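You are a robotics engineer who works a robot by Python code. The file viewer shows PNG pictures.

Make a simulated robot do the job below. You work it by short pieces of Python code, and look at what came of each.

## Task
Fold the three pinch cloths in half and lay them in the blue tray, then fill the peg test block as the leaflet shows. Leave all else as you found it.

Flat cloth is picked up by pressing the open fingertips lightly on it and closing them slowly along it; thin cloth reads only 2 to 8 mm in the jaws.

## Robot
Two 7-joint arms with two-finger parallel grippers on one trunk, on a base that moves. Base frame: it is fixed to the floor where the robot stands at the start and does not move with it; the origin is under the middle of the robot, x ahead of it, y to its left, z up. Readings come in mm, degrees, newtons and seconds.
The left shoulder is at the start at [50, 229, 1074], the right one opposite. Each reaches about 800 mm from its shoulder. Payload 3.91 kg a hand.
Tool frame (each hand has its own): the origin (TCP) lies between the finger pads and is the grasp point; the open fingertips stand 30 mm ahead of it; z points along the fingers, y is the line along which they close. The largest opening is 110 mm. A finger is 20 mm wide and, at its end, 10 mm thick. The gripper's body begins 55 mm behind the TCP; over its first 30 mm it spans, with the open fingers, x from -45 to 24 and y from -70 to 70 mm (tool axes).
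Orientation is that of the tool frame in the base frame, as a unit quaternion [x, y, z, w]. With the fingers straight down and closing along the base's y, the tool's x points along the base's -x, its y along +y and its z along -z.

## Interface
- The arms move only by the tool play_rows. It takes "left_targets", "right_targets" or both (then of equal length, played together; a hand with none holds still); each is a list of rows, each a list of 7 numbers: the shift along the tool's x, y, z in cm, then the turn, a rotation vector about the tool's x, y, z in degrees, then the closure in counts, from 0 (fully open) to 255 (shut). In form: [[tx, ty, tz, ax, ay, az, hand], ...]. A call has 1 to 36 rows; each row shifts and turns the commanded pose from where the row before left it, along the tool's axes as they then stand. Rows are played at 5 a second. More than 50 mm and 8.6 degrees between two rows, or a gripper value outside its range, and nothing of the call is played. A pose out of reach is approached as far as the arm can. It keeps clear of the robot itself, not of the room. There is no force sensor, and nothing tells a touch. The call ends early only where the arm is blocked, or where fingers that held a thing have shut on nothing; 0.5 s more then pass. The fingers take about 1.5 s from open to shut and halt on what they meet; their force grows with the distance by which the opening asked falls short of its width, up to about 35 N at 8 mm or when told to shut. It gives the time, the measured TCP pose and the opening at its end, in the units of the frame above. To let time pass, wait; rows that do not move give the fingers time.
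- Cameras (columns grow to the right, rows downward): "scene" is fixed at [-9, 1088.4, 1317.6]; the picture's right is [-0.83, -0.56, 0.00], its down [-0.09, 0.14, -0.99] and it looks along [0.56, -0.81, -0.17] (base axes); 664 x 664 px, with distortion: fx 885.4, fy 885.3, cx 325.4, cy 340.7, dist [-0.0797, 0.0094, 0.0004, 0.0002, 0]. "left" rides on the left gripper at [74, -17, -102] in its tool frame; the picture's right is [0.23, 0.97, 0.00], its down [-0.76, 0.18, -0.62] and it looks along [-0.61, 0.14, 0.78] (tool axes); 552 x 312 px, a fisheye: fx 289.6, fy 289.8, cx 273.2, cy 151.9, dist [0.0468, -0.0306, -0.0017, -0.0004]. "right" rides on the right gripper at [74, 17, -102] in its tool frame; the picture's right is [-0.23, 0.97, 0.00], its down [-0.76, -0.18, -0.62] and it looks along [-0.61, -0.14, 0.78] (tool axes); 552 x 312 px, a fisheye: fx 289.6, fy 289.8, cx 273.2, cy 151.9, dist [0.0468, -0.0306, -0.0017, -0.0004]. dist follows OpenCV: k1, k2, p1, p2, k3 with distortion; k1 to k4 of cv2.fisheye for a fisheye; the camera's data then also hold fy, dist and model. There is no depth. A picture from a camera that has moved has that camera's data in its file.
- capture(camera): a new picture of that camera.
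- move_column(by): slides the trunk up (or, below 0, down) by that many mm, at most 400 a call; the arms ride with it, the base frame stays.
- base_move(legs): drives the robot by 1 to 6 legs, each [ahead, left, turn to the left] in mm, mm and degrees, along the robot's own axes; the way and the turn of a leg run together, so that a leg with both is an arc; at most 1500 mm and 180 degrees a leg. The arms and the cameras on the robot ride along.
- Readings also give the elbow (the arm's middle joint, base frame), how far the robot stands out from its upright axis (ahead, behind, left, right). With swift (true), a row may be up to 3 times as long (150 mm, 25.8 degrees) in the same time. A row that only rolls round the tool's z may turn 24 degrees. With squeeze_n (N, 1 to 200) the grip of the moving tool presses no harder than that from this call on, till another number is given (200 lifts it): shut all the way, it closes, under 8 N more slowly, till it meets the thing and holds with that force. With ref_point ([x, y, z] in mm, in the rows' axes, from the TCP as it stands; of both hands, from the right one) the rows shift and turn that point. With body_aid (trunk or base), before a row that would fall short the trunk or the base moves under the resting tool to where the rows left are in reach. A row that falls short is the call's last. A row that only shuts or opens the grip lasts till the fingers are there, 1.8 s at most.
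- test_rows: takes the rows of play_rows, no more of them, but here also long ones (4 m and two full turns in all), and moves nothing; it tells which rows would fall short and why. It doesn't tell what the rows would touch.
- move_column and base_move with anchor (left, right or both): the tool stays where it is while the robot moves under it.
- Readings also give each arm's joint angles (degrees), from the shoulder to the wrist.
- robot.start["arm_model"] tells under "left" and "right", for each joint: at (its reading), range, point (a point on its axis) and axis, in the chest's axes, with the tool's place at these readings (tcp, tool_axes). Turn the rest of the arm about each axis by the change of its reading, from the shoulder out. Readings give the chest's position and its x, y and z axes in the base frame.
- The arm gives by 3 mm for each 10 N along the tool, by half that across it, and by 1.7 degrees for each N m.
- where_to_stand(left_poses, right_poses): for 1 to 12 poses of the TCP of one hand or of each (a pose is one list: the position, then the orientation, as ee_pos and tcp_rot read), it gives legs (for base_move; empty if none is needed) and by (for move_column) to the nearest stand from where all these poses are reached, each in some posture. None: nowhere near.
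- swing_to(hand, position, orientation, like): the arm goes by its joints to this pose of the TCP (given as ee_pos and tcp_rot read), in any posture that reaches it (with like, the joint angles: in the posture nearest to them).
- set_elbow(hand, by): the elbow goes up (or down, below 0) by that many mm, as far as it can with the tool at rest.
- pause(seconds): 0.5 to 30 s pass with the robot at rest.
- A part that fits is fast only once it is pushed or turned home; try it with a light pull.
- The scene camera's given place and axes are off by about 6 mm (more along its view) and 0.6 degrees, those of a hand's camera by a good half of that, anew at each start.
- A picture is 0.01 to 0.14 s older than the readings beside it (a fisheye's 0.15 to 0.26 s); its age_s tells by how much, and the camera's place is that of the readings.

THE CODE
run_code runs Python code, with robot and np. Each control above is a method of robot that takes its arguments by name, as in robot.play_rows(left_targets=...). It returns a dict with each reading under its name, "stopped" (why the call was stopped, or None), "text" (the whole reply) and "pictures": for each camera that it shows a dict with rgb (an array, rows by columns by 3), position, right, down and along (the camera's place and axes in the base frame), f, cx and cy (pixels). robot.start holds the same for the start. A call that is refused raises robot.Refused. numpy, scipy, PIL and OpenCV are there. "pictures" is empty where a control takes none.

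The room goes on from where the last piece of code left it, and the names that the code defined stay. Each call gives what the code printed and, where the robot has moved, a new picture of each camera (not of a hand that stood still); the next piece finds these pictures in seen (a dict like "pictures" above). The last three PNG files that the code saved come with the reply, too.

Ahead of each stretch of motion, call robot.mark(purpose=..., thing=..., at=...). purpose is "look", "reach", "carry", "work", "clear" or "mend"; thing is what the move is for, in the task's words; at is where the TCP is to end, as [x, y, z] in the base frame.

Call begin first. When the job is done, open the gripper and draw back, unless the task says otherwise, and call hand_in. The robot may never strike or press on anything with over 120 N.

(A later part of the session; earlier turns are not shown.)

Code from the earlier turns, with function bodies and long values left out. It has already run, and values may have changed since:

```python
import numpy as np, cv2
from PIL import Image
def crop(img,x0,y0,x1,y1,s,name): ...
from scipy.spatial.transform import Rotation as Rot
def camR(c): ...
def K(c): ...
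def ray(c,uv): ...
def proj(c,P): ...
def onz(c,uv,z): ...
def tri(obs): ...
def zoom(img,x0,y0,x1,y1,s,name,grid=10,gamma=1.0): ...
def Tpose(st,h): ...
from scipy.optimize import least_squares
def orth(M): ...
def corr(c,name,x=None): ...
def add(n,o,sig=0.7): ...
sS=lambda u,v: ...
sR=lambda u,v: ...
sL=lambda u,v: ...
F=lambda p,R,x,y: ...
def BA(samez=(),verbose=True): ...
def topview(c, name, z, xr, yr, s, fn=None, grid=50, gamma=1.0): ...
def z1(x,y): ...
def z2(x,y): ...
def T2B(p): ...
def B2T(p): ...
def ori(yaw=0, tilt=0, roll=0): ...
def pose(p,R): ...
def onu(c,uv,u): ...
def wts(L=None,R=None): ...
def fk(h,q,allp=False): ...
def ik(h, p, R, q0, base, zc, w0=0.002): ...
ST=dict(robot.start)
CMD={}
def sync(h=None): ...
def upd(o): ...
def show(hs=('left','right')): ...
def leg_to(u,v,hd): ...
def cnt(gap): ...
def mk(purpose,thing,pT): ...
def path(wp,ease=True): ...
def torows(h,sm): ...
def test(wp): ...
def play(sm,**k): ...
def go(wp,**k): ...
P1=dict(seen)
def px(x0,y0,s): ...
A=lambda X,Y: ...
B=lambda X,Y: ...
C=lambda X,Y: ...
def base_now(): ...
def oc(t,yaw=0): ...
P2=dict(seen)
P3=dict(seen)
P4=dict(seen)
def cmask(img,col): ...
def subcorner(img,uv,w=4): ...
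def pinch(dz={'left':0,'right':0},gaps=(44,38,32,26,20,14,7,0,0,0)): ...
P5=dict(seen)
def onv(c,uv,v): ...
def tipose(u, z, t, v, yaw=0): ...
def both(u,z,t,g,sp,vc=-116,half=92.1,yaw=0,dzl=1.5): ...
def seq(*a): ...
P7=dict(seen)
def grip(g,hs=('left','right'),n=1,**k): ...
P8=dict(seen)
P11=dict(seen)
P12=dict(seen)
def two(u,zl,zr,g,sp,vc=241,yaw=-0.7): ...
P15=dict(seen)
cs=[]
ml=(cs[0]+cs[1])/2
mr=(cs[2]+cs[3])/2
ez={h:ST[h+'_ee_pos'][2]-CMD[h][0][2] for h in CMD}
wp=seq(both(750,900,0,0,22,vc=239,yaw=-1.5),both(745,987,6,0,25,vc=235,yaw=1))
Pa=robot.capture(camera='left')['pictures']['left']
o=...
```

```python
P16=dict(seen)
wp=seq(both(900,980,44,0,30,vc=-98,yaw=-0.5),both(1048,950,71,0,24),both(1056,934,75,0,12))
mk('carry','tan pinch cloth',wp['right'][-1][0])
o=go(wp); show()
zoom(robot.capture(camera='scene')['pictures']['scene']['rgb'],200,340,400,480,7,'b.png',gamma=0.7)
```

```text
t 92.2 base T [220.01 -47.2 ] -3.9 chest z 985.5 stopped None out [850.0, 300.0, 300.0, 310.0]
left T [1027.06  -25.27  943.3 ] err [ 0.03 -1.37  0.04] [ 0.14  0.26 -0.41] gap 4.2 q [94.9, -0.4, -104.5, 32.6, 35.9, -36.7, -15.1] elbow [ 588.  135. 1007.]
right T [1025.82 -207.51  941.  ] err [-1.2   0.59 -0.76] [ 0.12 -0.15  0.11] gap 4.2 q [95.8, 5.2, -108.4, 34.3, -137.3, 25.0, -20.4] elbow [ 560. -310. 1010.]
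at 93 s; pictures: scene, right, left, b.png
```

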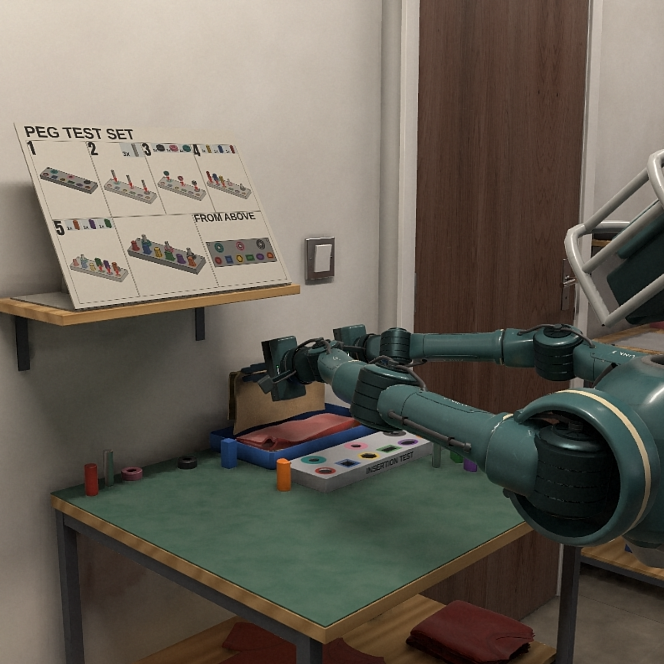

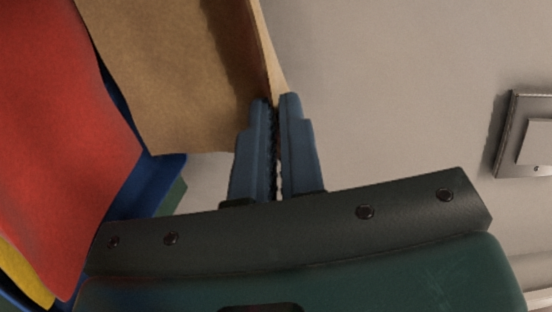

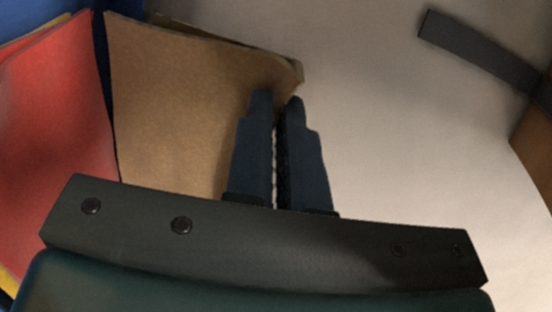

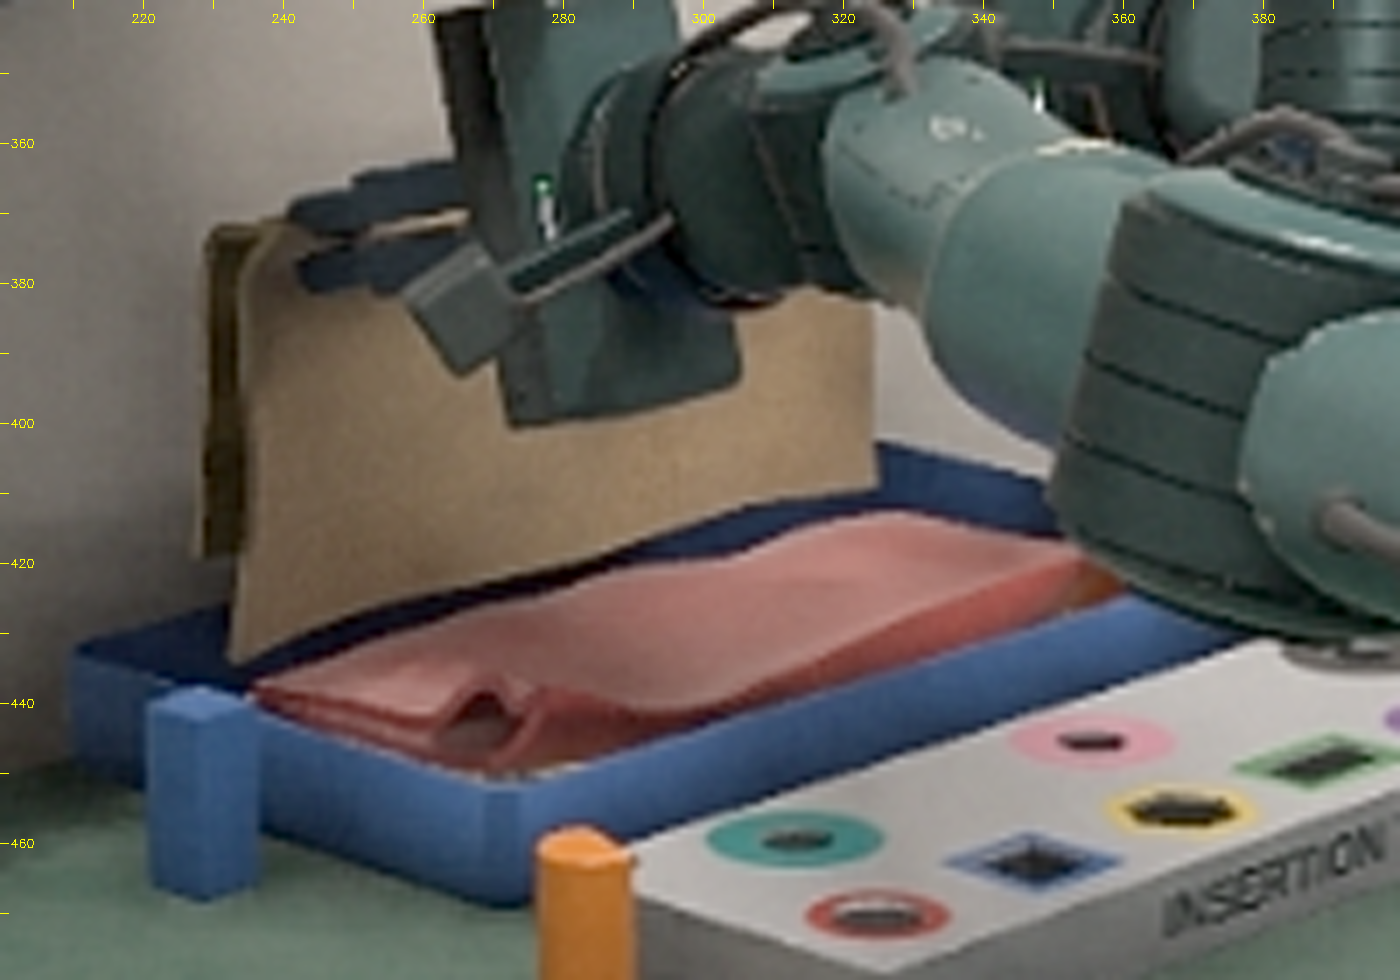

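```python
wp=seq(both(1052,924,73,0,12),both(1031,904,68,0,14),both(1003,877,60,0,14),both(978,855,54,0,14),both(957,840,50,0,12),both(946,836,47,0,8))
mk('carry','tan pinch cloth',wp['right'][-1][0])
o=go(wp); show()
zoom(robot.capture(camera='left')['pictures']['left']['rgb'],150,0,450,220,4,'b.png',gamma=0.7)
zoom(robot.capture(camera='scene')['pictures']['scene']['rgb'],200,360,400,480,7,'a.png',gamma=0.7)
```

```text
t 95.6 base T [220.01 -47.2 ] -3.9 chest z 986.1 stopped None out [750.0, 300.0, 350.0, 380.0]
left T [923.73 -25.18 857.8 ] err [-0.33 -1.28 -0.16] [ 0.01 -0.17 -0.21] gap 4.2 q [96.7, 12.1, -102.3, 62.9, 57.8, -58.9, -22.2] elbow [ 590.  203. 1018.]
right T [ 923.55 -208.36  856.6 ] err [-0.51 -0.26  0.14] [ 0.02 -0.57 -0.1 ] gap 4.2 q [100.4, 18.7, -109.9, 64.9, -113.6, 46.9, -31.4] elbow [ 542. -382. 1034.]
at 96 s; pictures: scene, right, left, b.png, a.png
```

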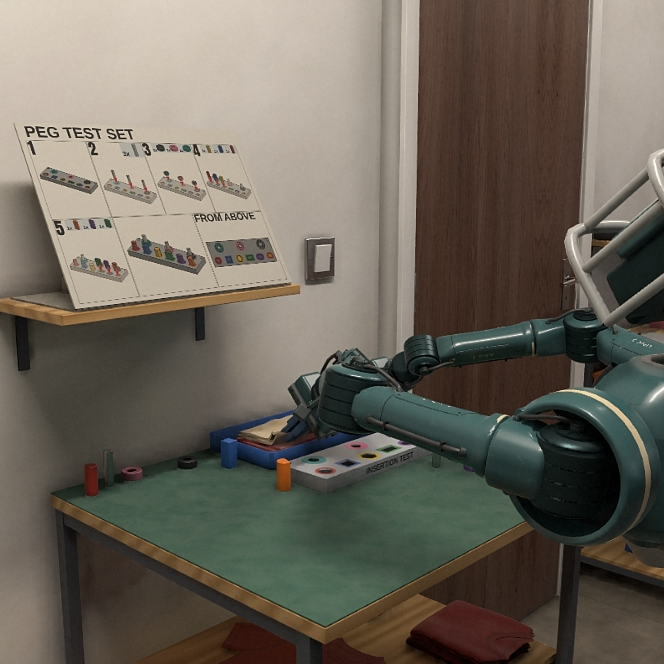

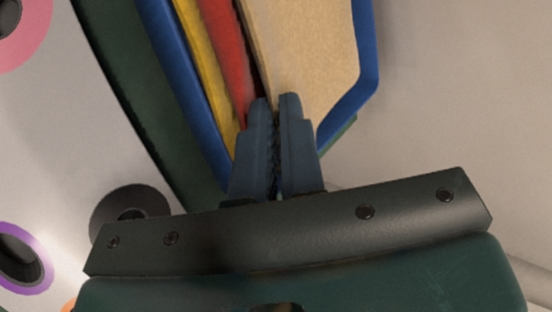

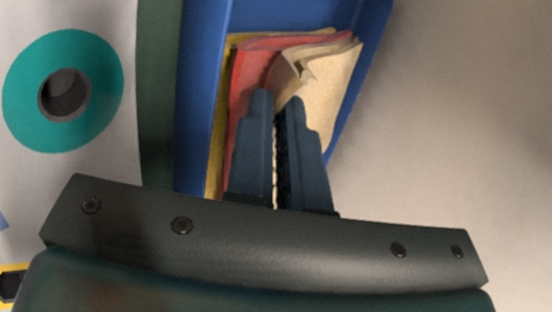

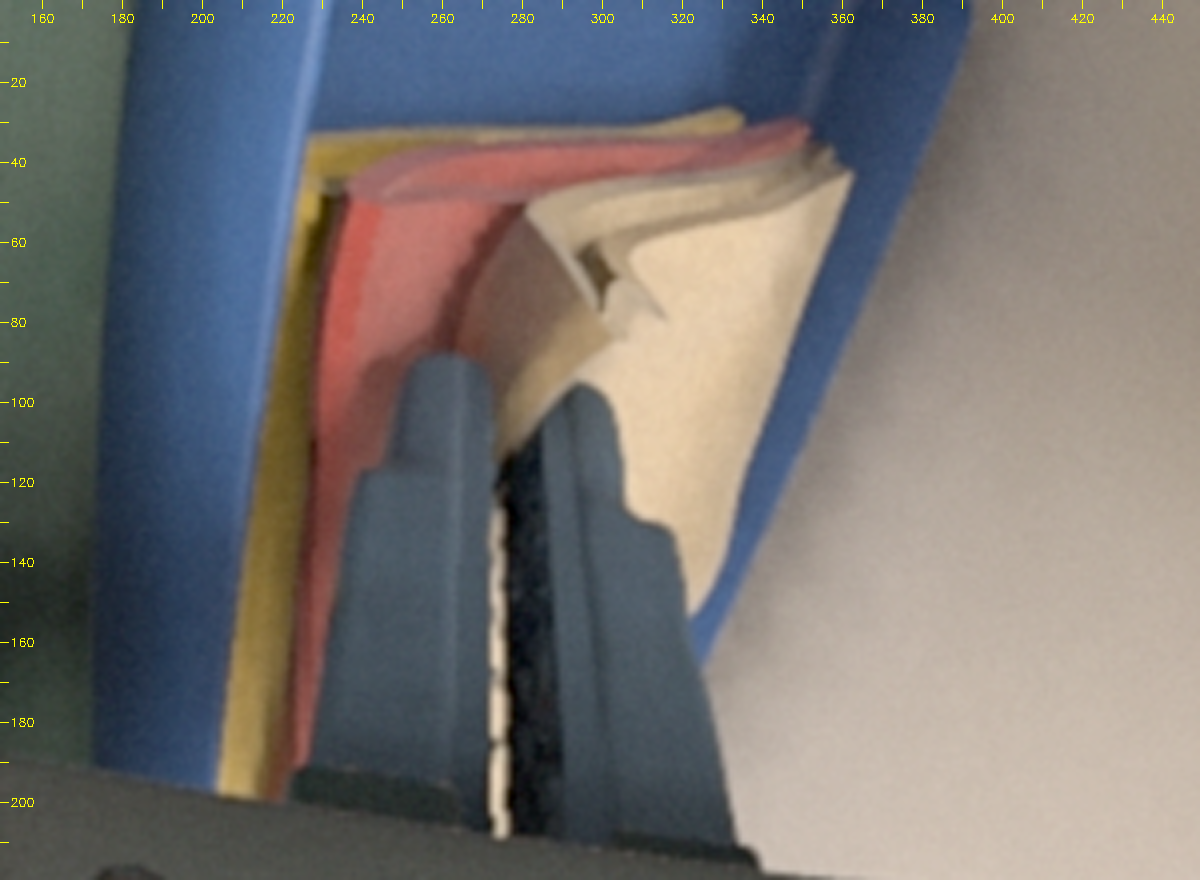

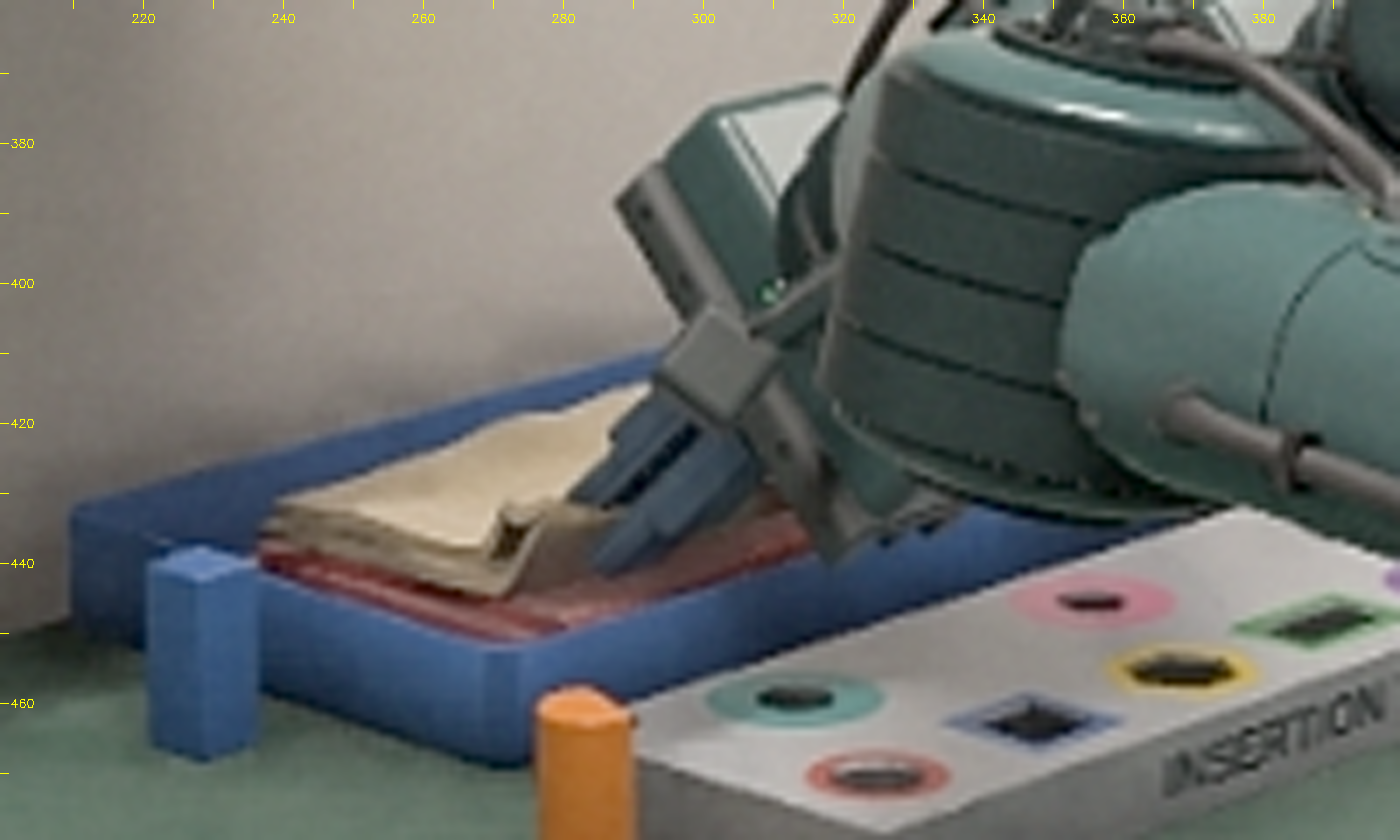

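```python
P17=dict(seen)
a1=both(925,855,47,19,12); a2=both(880,900,38,30,25,vc=-112)
a3={'left':((670,186,965),oc(0,41),36,38),'right':((583,-302,1000),oc(0,0),50,38)}
wp=seq(a1,a2,a3)
test(wp)
mk('clear','tan pinch cloth',a3['left'][0])
o=grip(19)
o=go(wp); show()
zoom(robot.capture(camera='scene')['pictures']['scene']['rgb'],200,380,400,480,7,'a.png',gamma=0.7)
```

```text
rows 16
every row is in reach
t 100.0 base T [220.01 -47.2 ] -3.9 chest z 984.7 stopped None out [490.0, 300.0, 530.0, 530.0]
left T [669.06 185.74 966.1 ] err [-0.94 -0.26  1.1 ] [ 0.04 -0.16  0.  ] gap 36.3 q [114.8, 53.5, -91.1, 99.8, 108.1, -105.8, 3.4] elbow [ 479.  401. 1068.]
right T [ 582.34 -301.86 1000.5 ] err [-0.66  0.14  0.5 ] [ 0.07 -0.09  0.04] gap 48.3 q [128.6, 52.7, -98.4, 108.4, -60.6, 103.6, -36.2] elbow [ 397. -526. 1109.]
at 100 s; pictures: scene, right, left, a.png
```

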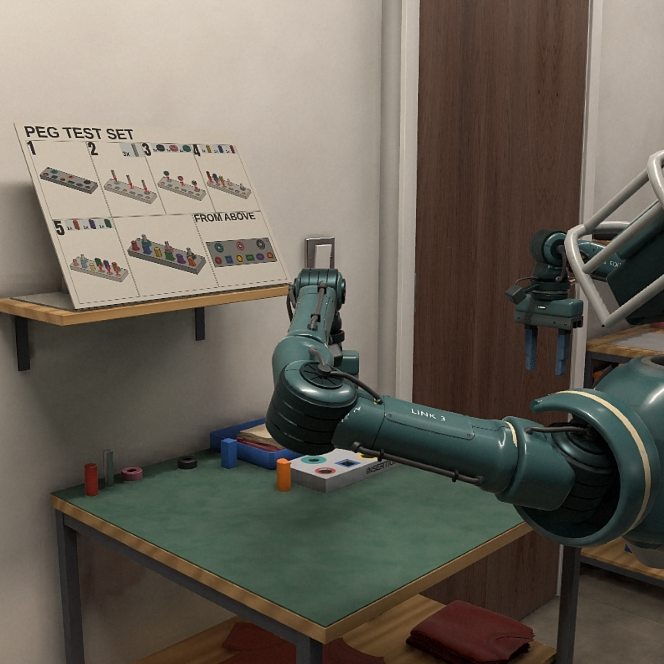

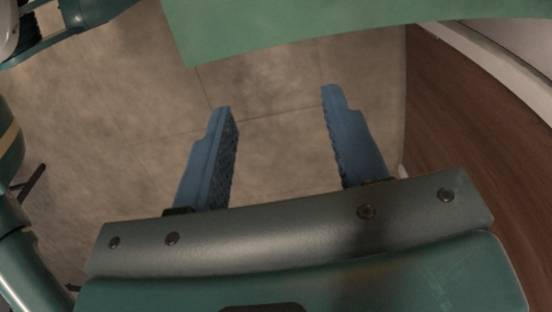

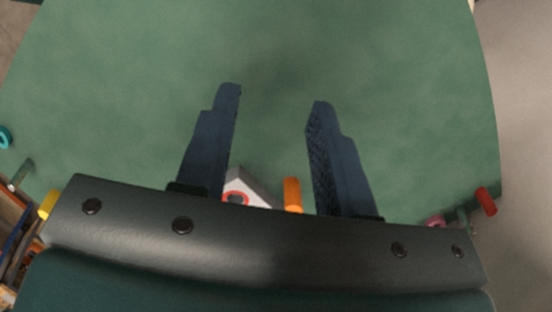

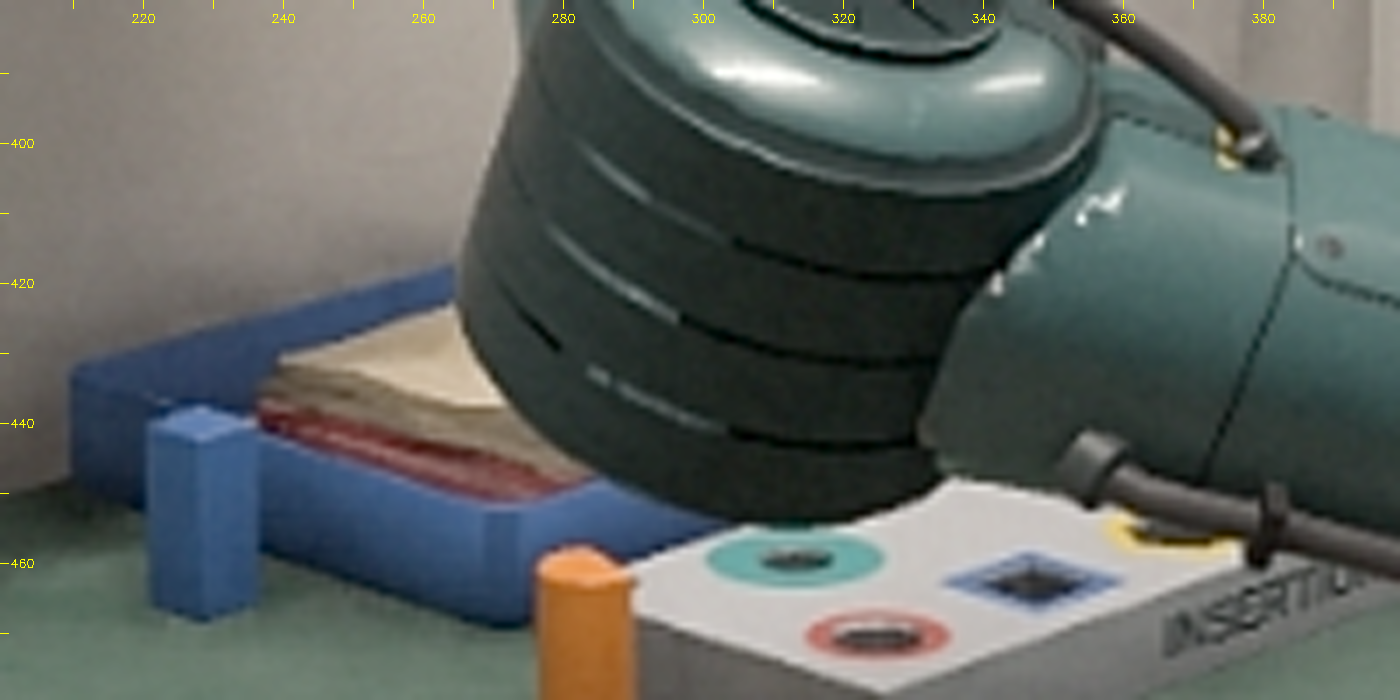

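```python
def of(yaw,t): return ori(yaw,t,180)   # camera on the far/top side
def tcp_for(pt,R,ahead): return np.array(pt,float)-B2T(R.apply([0,0,ahead]))
for stand,zc in [((208,-40,-45),985),((208,-30,-50),985)]:
    bs=list(T2B((stand[0],stand[1],0))[:2])+[stand[2]-8.8]
    q=np.array(ST['left_joint angles']); print(stand)
    for nm,p,R in [('pinB',(733,-176,865),oc(0)),('blackhole',(857,-220,900),oc(0)),('pinC',(573,-215,865),oc(0)),('teal',(511,-208,826),oc(0)),('orghole',(803,-248,880),oc(0)),('tealhole',(857,5,900),oc(0)),
      ('pinA',tcp_for((1060,290,840),of(20,38),20),of(20,38)),('pink',tcp_for((1071,239,802),of(15,40),25),of(15,40)),('red',tcp_for((1044,336,830),of(22,36),20),of(22,36)),('black',tcp_for((1047,136,802),of(25,25),25),of(25,25)),('blue',tcp_for((988,87,830),of(8,20),20),of(8,20)),
      ('tealhole2',(845,0,900),of(0,38)),('pinkhole2',(845,-107,900),of(0,40)),('blackhole2',(845,-220,900),of(0,25)),('bluehole2',(795,-23,880),of(0,20)),('redhole2',(790,33,880),of(0,36))]:
        q,e=ik('left',T2B(p),R,q,bs,zc); P,M,pts=fk('left',q,True)
        el=B2T(Rot.from_euler('z',bs[2],degrees=True).apply(pts[3])+[bs[0],bs[1],zc])
        print('  ',nm,q.round(0),round(e,1),el.round(0))
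```

```text
(208, -40, -45)
   pinB [104.  55. -97.  99.  99. -94.  -1.] 0.0 [ 710.  123. 1032.]
   blackhole [104.  38. -97.  57.  98. -98. -27.] 0.0 [ 706.   36. 1046.]
   pinC [107.  41. -96. 117. 104. -89.  30.] 0.0 [ 706.   54. 1055.]
   teal [104.  36. -98. 126.  99. -84.  44.] 0.0 [ 703.   21. 1045.]
   orghole [104.  38. -98.  69. 100. -95. -15.] 0.0 [ 706.   35. 1043.]
   tealhole [ 110.   76.  -96.   87.   94. -104.  -34.] 0.0 [ 677.  234. 1016.]
   pinA [ 106.   89. -101.   56.   66.  -62. -143.] 0.0 [641. 288. 988.]
   pink [ 101.   87. -105.   61.   67.  -54. -137.] 0.0 [648. 281. 986.]
   red [ 105.   93. -100.   54.   68.  -62. -148.] 0.0 [630. 301. 983.]
   black [ 100.   73. -102.   55.   74.  -74. -125.] 0.0 [688. 215. 999.]
   blue [ 104.   80.  -99.   73.   77.  -81. -133.] 0.0 [ 671.  247. 1000.]
   tealhole2 [ 108.   88.  -96.  120.   60.  -91. -106.] 0.0 [645. 283. 993.]
   pinkhole2 [105.  68. -97. 111.  58. -93. -94.] 0.0 [ 696.  191. 1018.]
   blackhole2 [102.  46. -92.  84.  73. -94. -99.] 0.0 [ 712.   73. 1031.]
   bluehole2 [ 104.   83.  -90.  118.   78.  -97. -103.] 0.0 [660. 263. 998.]
   redhole2 [ 103.   98.  -91.  132.   61.  -92. -104.] 0.0 [609. 321. 980.]
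(208, -30, -50)
   pinB [105.  61. -97. 102.  99. -95.   1.] 0.0 [ 720.  123. 1027.]
   blackhole [105.  46. -97.  62.  98. -98. -24.] 0.0 [ 718.   43. 1044.]
   pinC [108.  47. -96. 120. 104. -90.  32.] 0.0 [ 717.   49. 1052.]
   teal [104.  40. -98. 128.  99. -84.  46.] 0.0 [ 713.   13. 1043.]
   orghole [105.  45. -99.  73.  99. -95. -13.] 0.0 [ 718.   39. 1041.]
   tealhole [ 111.   83.  -95.   90.   93. -106.  -33.] 0.0 [ 683.  235. 1004.]
   pinA [ 103.   97.  -96.   60.   63.  -64. -143.] 0.0 [642. 291. 979.]
   pink [  99.   95. -101.   65.   64.  -56. -137.] 0.0 [648. 285. 980.]
   red [ 102.  100.  -95.   57.   66.  -63. -148.] 0.0 [630. 303. 976.]
   black [  98.   81.  -97.   59.   70.  -76. -124.] 0.0 [691. 222. 992.]
   blue [ 101.   87.  -94.   77.   74.  -83. -133.] 0.0 [674. 251. 991.]
   tealhole2 [ 104.   95.  -90.  122.   59.  -93. -107.] 0.0 [650. 283. 984.]
   pinkhole2 [102.  74. -92. 114.  57. -96. -94.] 0.0 [ 705.  190. 1005.]
   blackhole2 [100.  52. -88.  88.  70. -97. -98.] 0.0 [ 724.   73. 1020.]
   bluehole2 [ 101.   90.  -87.  120.   78.  -99. -103.] 0.0 [666. 263. 990.]
   redhole2 [ 100.  105.  -87.  135.   62.  -93. -104.] 0.0 [611. 320. 975.]
at 100 s; pictures: none, as the robot has not moved
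```

```python
mk('reach','steel pin',(700,-130,965))
lg=leg_to(206,-45,-40); print(lg)
o=upd(robot.base_move(legs=[lg])); sync(); show()
```

```text
[-14.047241803032318, -3.252726654760805, -36.099999999999994]
t 102.3 base T [201.17 -48.39] -40.5 chest z 984.7 stopped None out [490.0, 300.0, 530.0, 530.0]
left T [ 706.38 -124.6   965.7 ] err [0. 0. 0.] [0. 0. 0.] gap 36.3 q [114.7, 53.4, -91.1, 99.8, 108.0, -105.8, 3.4] elbow [ 680.  162. 1068.]
right T [ 348.34 -466.3  1000.2 ] err [0. 0. 0.] [0. 0. 0.] gap 48.3 q [128.6, 52.7, -98.4, 108.4, -60.6, 103.6, -36.2] elbow [  67. -537. 1110.]
at 102 s; pictures: scene, right, left
```

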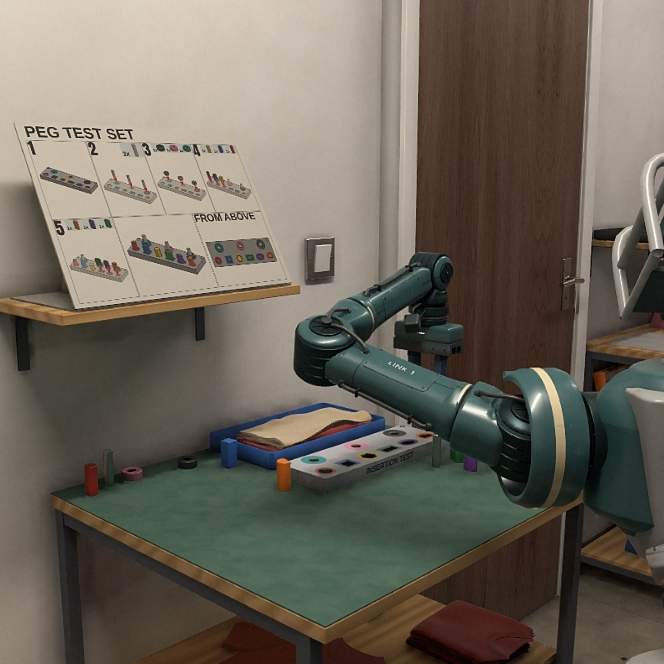

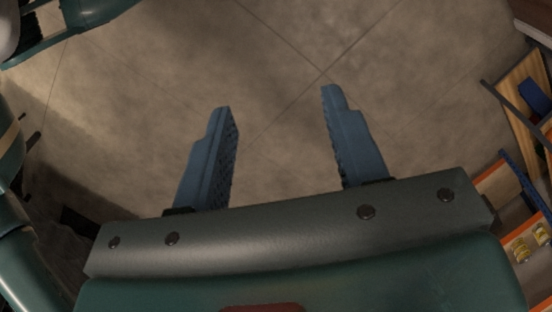

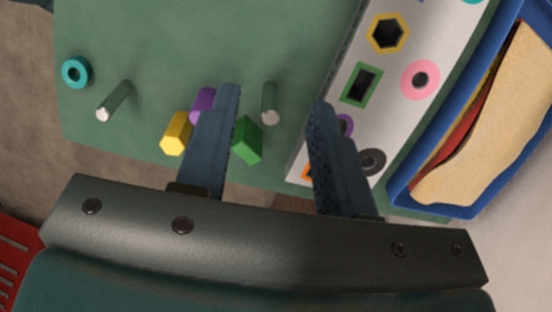

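```python
P18=dict(seen)
zoom(P18['scene']['rgb'],200,380,400,480,7,'a.png',gamma=0.7)
zoom(P18['left']['rgb'],50,0,552,230,3,'b.png',gamma=0.8)
zoom(P17['left']['rgb'],0,0,160,180,7,'c.png',gamma=0.7)
```

```text
at 102 s; pictures: a.png, b.png, c.png
```

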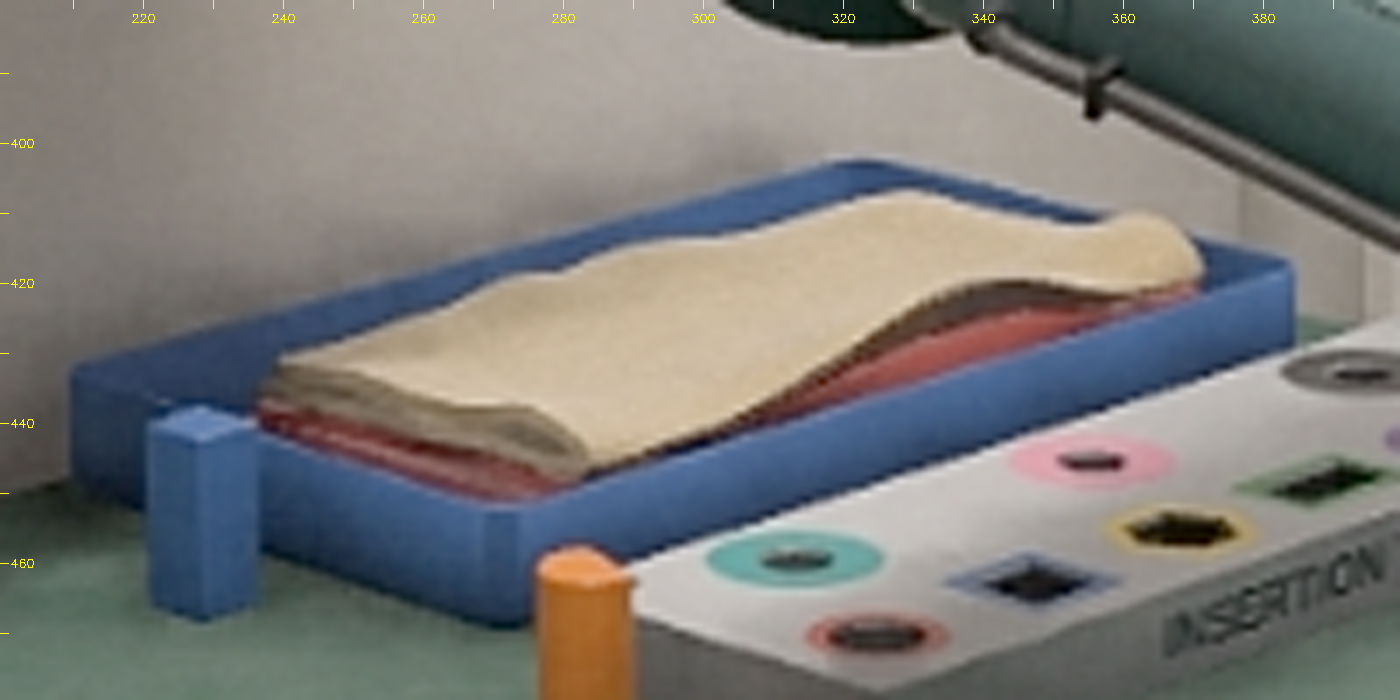

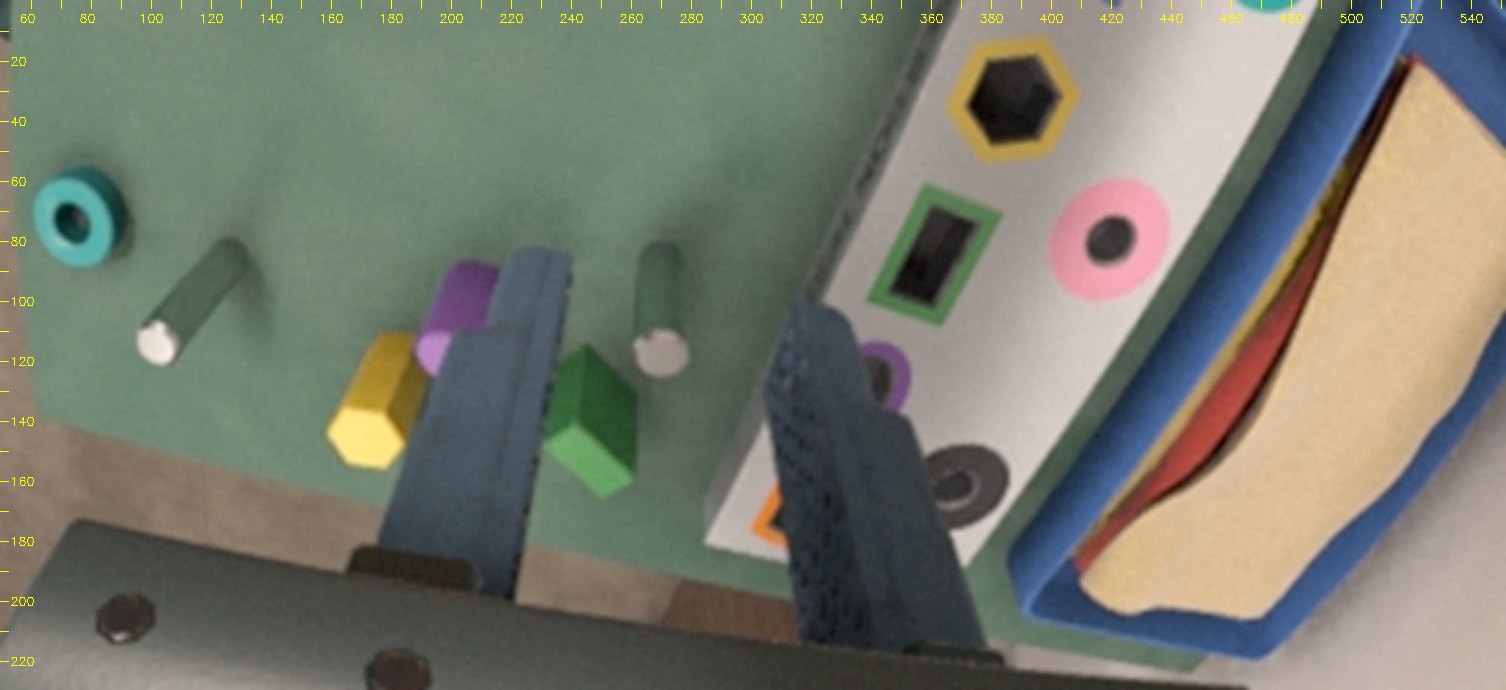

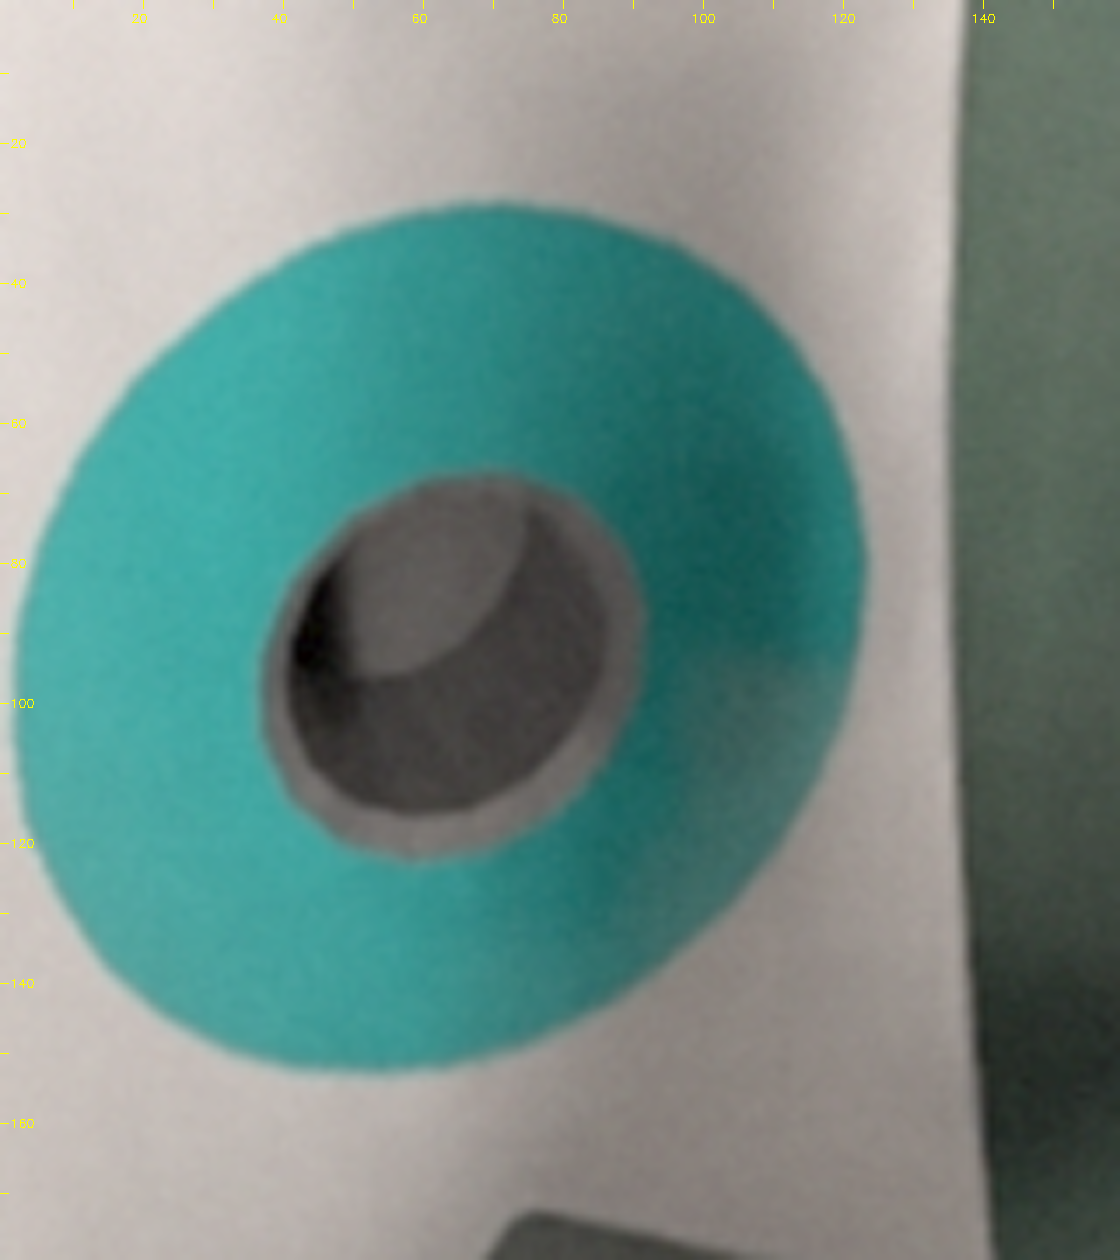

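```python
def topT(c,name,z,ur,vr,s,grid=10,gamma=0.8,draw=None):
    us=ur[1]-np.arange(int((ur[1]-ur[0])*s))/s; vs=vr[1]-np.arange(int((vr[1]-vr[0])*s))/s
    U,V=np.meshgrid(us,vs,indexing='ij')
    cc=corr(c,name) if name else c
    uv=proj(cc,T2B(np.c_[U.ravel(),V.ravel(),np.full(U.size,z)])).reshape(U.shape+(2,)).astype(np.float32)
    o=cv2.remap(c['rgb'],uv[...,0],uv[...,1],cv2.INTER_CUBIC)
    o=np.ascontiguousarray((255*(o/255.)**gamma).astype(np.uint8))
    if grid:
        for x in range(int(np.ceil(ur[0]/grid))*grid,int(ur[1]),grid):
            i=min(int(round((ur[1]-x)*s)),o.shape[0]-1); cv2.putText(o,str(x),(2,i+4),0,0.35,(255,255,0),1)
            for y in range(int(np.ceil(vr[0]/grid))*grid,int(vr[1]),grid):
                j=min(int(round((vr[1]-y)*s)),o.shape[1]-1); cv2.circle(o,(j,i),1,(255,255,255),-1)
        for y in range(int(np.ceil(vr[0]/grid))*grid,int(vr[1]),grid):
            j=int(round((vr[1]-y)*s))
            if (y//grid)%2==0 or s*grid>45: cv2.putText(o,str(y),(j-12,12),0,0.35,(255,255,0),1)
    for pl in (draw or []):
        for p in pl: cv2.circle(o,(int(round((vr[1]-p[1])*s)),int(round((ur[1]-p[0])*s))),1,(255,0,255),-1)
    return o
def sv(a,n): Image.fromarray(a).save(n)
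sv(np.vstack([topT(P12['left'],'left',819,(770,890),(-130,70),5),topT(P12['right'],'right',819,(770,890),(-290,-90),5)]),'a.png')
sv(np.vstack([topT(P18['left'],'left',819,(770,890),(-290,70),4),topT(P5['left'],'left',819,(770,890),(-290,70),4)]),'b.png')
```

```text
at 102 s; pictures: a.png, b.png
```

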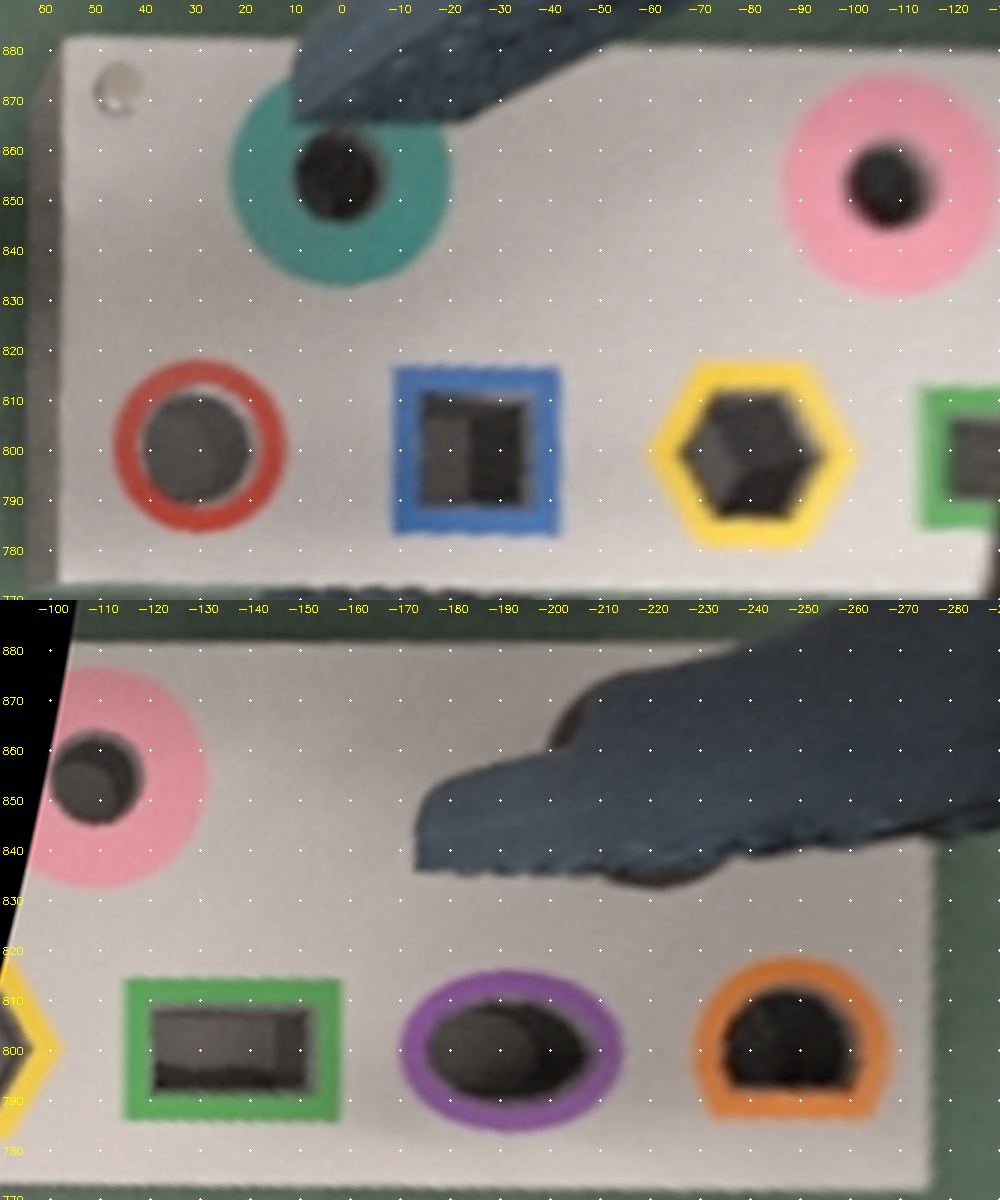

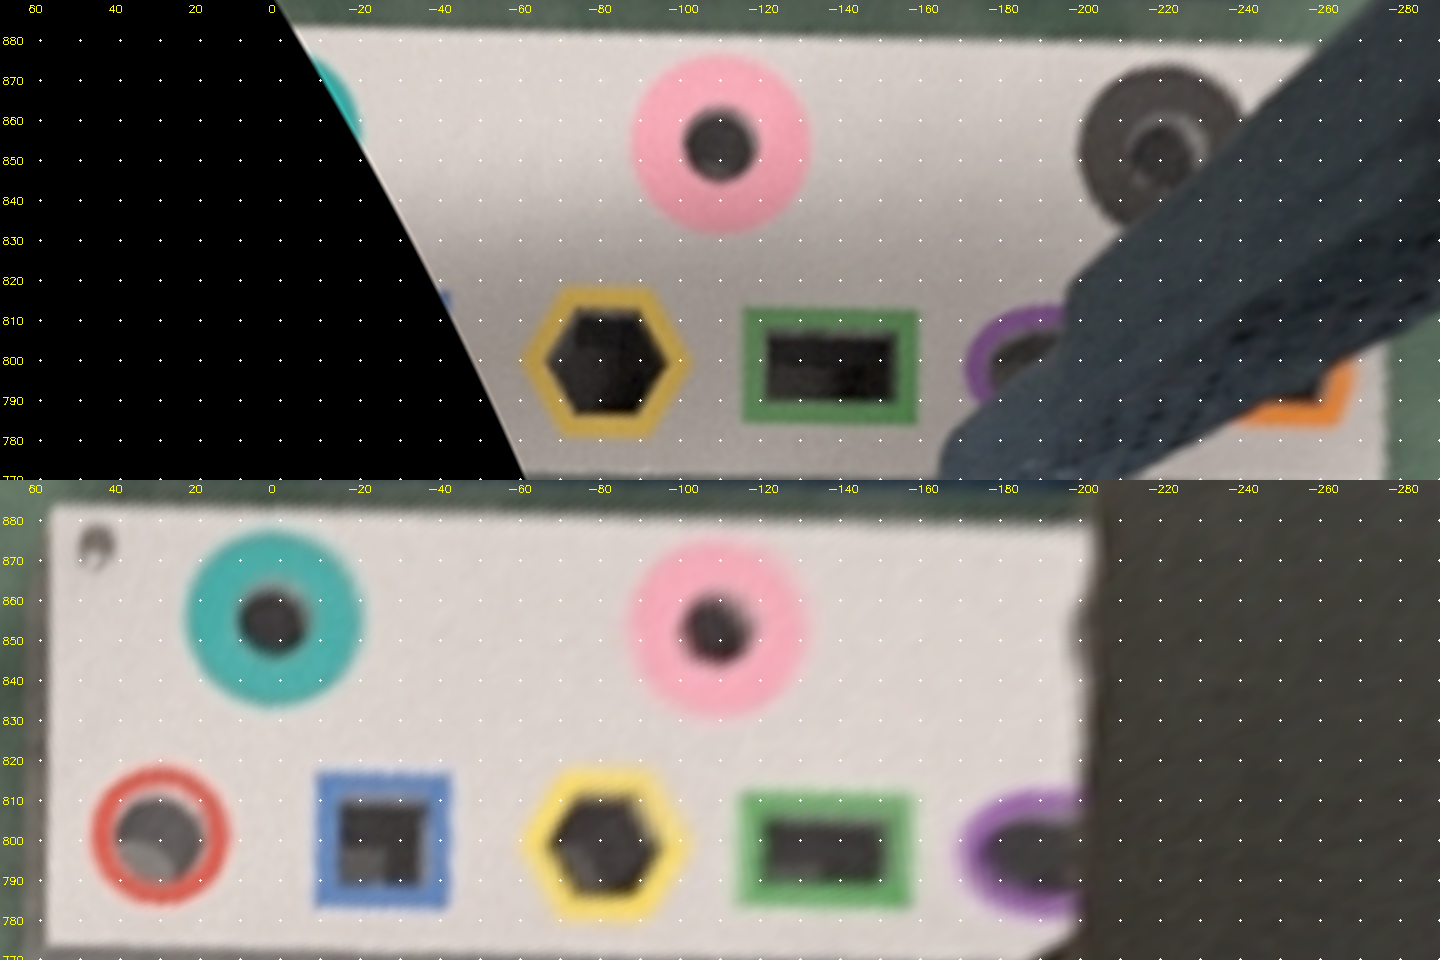

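```python
from scipy.ndimage import map_coordinates
# block frame: a along u, b along v; origin mid front row
DIM=dict(sp=55.7,back=54.0,Rd=22.3,Rr=17.4,hb=16.9,hy=18.4,ga=14.5,gb=21.7,pa=16.2,pb=22.3,Ro=19.6,oc=-0.7,of=-13.9)
def centres(D):
    s=D['sp']; return dict(red=(0,2.5*s),blue=(0,1.5*s),yellow=(0,.5*s),green=(0,-.5*s),purple=(0,-1.5*s),orange=(0,-2.5*s),teal=(D['back'],2*s),pink=(D['back'],0),black=(D['back'],-2*s))
def outline(D):
    C=centres(D); out=[]; th=np.arange(32)*2*np.pi/32; cs=np.c_[np.cos(th),np.sin(th)]
    def poly(n,hs,ts):
        P=[];N=[]
        for nn,h,t in zip(n,hs,ts):
            nn=np.array(nn); tt=np.array([-nn[1],nn[0]])
            for f in np.linspace(-.7,.7,6): P.append(nn*h+tt*t*f);N.append(nn)
        return np.array(P),np.array(N)
    sq=[(1,0),(0,1),(-1,0),(0,-1)]
    for k in C:
        if k in('teal','pink','black'): P,N=cs*D['Rd'],cs
        elif k=='red': P,N=cs*D['Rr'],cs
        elif k=='blue': P,N=poly(sq,[D['hb']]*4,[16.9]*4)
        elif k=='green': P,N=poly(sq,[D['ga'],D['gb']]*2,[21.7,14.5]*2)
        elif k=='yellow': P,N=poly([(np.cos(a),np.sin(a)) for a in np.radians(np.arange(6)*60)],[D['hy']]*6,[10]*6)
        elif k=='purple':
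            a,b=D['pa']-6.5,D['pb']-6.5; N=cs/[a,b]; N/=np.linalg.norm(N,axis=1)[:,None]; P=cs*[a,b]+6.5*N
        elif k=='orange':
            m=cs[:,0]>-0.45; P2_,N2_=poly([(-1,0)],[-D['of']],[14]); P=np.r_[cs[m]*D['Ro']+[D['oc'],0],P2_]; N=np.r_[cs[m],N2_]
        out.append((k,P+C[k],N))
    return out
def flat(D):
    o=outline(D); return np.concatenate([[k]*len(P) for k,P,N in o]),np.vstack([P for k,P,N in o]),np.vstack([N for k,P,N in o])
BLK=np.array([799.3,-109.3,819,0,0,-0.45])   # table frame: u,v,z, rx,ry,rz
def blk2B(P2,b):
    P=np.c_[P2,np.zeros(len(P2))] if np.shape(P2)[1]==2 else np.array(P2)
    return T2B(Rot.from_rotvec(np.radians(b[3:])).apply(P)+b[:3])
def samp(img,uv): return np.stack([map_coordinates(img[...,i].astype(float),[uv[...,1],uv[...,0]],order=1,mode='constant',cval=-999) for i in range(3)],-1)
def hsv1(c): return cv2.cvtColor(np.clip(c,0,255).astype(np.uint8).reshape(-1,1,3),cv2.COLOR_RGB2HSV).reshape(-1,3).astype(int)
def iscol(k,c):
    H,S,V=hsv1(c).T
    return {'red':((H<9)|(H>173))&(S>90),'blue':(H>100)&(H<120)&(S>95)&(V>70),'yellow':(H>17)&(H<31)&(S>90),'green':(H>45)&(H<75)&(S>70),'purple':(H>130)&(H<155)&(S>60),'orange':(H>6)&(H<18)&(S>110),'teal':(H>78)&(H<98)&(S>70),'pink':((H>165)|(H<2))&(S>50)&(V>90),'black':(S<60)&(V<110)}[k]
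def edges(cc,b,D,w=2.6,skip=()):
    ks,P,N=flat(D); t=np.linspace(-w,w,27)
    Q=P[:,None]+N[:,None]*t[None,:,None]; uv=proj(cc,blk2B(Q.reshape(-1,2),b)).reshape(len(P),-1,2)
    col=samp(cc['rgb'],uv); ci=col[:,:3].mean(1); co=col[:,-3:].mean(1); ok=col.min((1,2))>=0
    ok&=((blk2B(P,b)-cc['position'])@cc['along']>20)
    h=hsv1(co); ok&=(h[:,1]<50)&(h[:,2]>95)&(co[:,0]>=co[:,2]-4)
    for k in set(ks): m=ks==k; ok[m]&=iscol(k,ci[m])&(k not in skip)
    d=co-ci; ok&=np.linalg.norm(d,axis=1)>40
    f=((col-ci[:,None])*d[:,None]).sum(-1)/np.maximum((d*d).sum(-1),1)[:,None]
    res=[];idx=[]
    for i in np.where(ok)[0]:
        j=np.where((f[i,:-1]<.5)&(f[i,1:]>=.5))[0]
        if len(j)!=1 or f[i].min()<-.3 or f[i].max()>1.3: continue
        j=j[0]; a=(.5-f[i,j])/(f[i,j+1]-f[i,j]); res.append(uv[i,j]*(1-a)+uv[i,j+1]*a); idx.append(i)
    return np.array(idx,int),np.array(res).reshape(-1,2)
def eres(cc,b,D,idx,uv,PN=None):
    ks,P,N=PN or flat(D); p=proj(cc,blk2B(P[idx],b)); Tn=np.c_[-N[idx,1],N[idx,0]]
    tq=proj(cc,blk2B(P[idx]+Tn*.3,b))-p; tq/=np.linalg.norm(tq,axis=1)[:,None]
    return (uv-p)[:,0]*tq[:,1]-(uv-p)[:,1]*tq[:,0]
def fitblk(c,name='left',b0=None,prior=(20,20,2,.25,.25,1),its=4,skip=(),verbose=True):
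    cc=corr(c,name); b0=BLK.copy() if b0 is None else np.array(b0); b=b0.copy(); PN=flat(DIM)
    for it in range(its):
        idx,uv=edges(cc,b,DIM,w=(3.6 if it==0 else 2.6),skip=skip)
        if len(idx)<12: return None,idx,uv
        # rotate about the seen patch so that the priors on tilt and place stay apart
        o=least_squares(lambda x:np.r_[eres(cc,x,DIM,idx,uv,PN)/.35,(x-b0)/prior],b,loss='soft_l1'); b=o.x
    r=eres(cc,b,DIM,idx,uv,PN)
    if verbose: print('blk',b,'n',len(idx),'rms',r.std().round(2),{k:int((PN[0][idx]==k).sum()) for k in set(PN[0][idx])})
    return b,idx,uv
LI=[P1['left'],P2['left'],P3['left'],P4['left'],P5['left'],P7['left'],P8['left'],P11['left'],P12['left'],P16['left'],P17['left'],P18['left']]
FB=[fitblk(c) for c in LI]
```

```text
blk [ 800.95 -107.86  819.96    0.05   -0.04   -0.13] n 42 rms 0.09 {np.str_('blue'): 4, np.str_('yellow'): 12, np.str_('red'): 14, np.str_('teal'): 9, np.str_('green'): 2, np.str_('pink'): 1}
blk [ 796.95 -109.35  819.69    0.31   -0.02   -0.84] n 110 rms 0.11 {np.str_('blue'): 11, np.str_('purple'): 15, np.str_('red'): 32, np.str_('teal'): 30, np.str_('green'): 22}
blk [ 800.17 -110.74  819.37    0.14   -0.12   -0.51] n 71 rms 0.11 {np.str_('red'): 32, np.str_('blue'): 8, np.str_('teal'): 31}
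blk [ 800.72 -111.8   818.56    0.03   -0.08   -0.45] n 65 rms 0.09 {np.str_('red'): 32, np.str_('blue'): 6, np.str_('teal'): 27}
blk [ 798.53 -108.69  819.15    0.41   -0.04   -0.8 ] n 160 rms 0.12 {np.str_('black'): 7, np.str_('blue'): 24, np.str_('yellow'): 11, np.str_('purple'): 19, np.str_('red'): 32, np.str_('teal'): 31, np.str_('green'): 24, np.str_('pink'): 12}
blk [ 799.83 -110.21  818.88    0.29   -0.07   -0.8 ] n 36 rms 0.16 {np.str_('teal'): 17, np.str_('green'): 5, np.str_('yellow'): 14}
blk [ 797.06 -107.23  818.97    0.21    0.05   -0.5 ] n 56 rms 0.15 {np.str_('blue'): 9, np.str_('yellow'): 12, np.str_('red'): 14, np.str_('teal'): 20, np.str_('pink'): 1}
blk [ 799.27 -108.24  819.4     0.21   -0.05   -0.65] n 109 rms 0.15 {np.str_('blue'): 16, np.str_('yellow'): 7, np.str_('red'): 32, np.str_('teal'): 30, np.str_('green'): 8, np.str_('pink'): 16}
blk [ 799.07 -108.37  818.56    0.8     0.14   -0.57] n 151 rms 0.18 {np.str_('blue'): 24, np.str_('yellow'): 32, np.str_('red'): 32, np.str_('teal'): 24, np.str_('green'): 11, np.str_('pink'): 28}
blk [ 799.79 -108.53  818.75    0.49   -0.09   -0.42] n 60 rms 0.29 {np.str_('black'): 5, np.str_('yellow'): 1, np.str_('red'): 17, np.str_('teal'): 32, np.str_('green'): 1, np.str_('pink'): 4}
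blk [ 800.48 -112.23  821.      0.11    0.59   -0.21] n 35 rms 0.21 {np.str_('teal'): 28, np.str_('yellow'): 7}
blk [ 797.91 -108.99  821.68    0.9    -0.11   -0.46] n 132 rms 0.16 {np.str_('black'): 19, np.str_('yellow'): 36, np.str_('purple'): 11, np.str_('orange'): 7, np.str_('teal'): 3, np.str_('green'): 24, np.str_('pink'): 32}
at 102 s; pictures: none, as the robot has not moved
```

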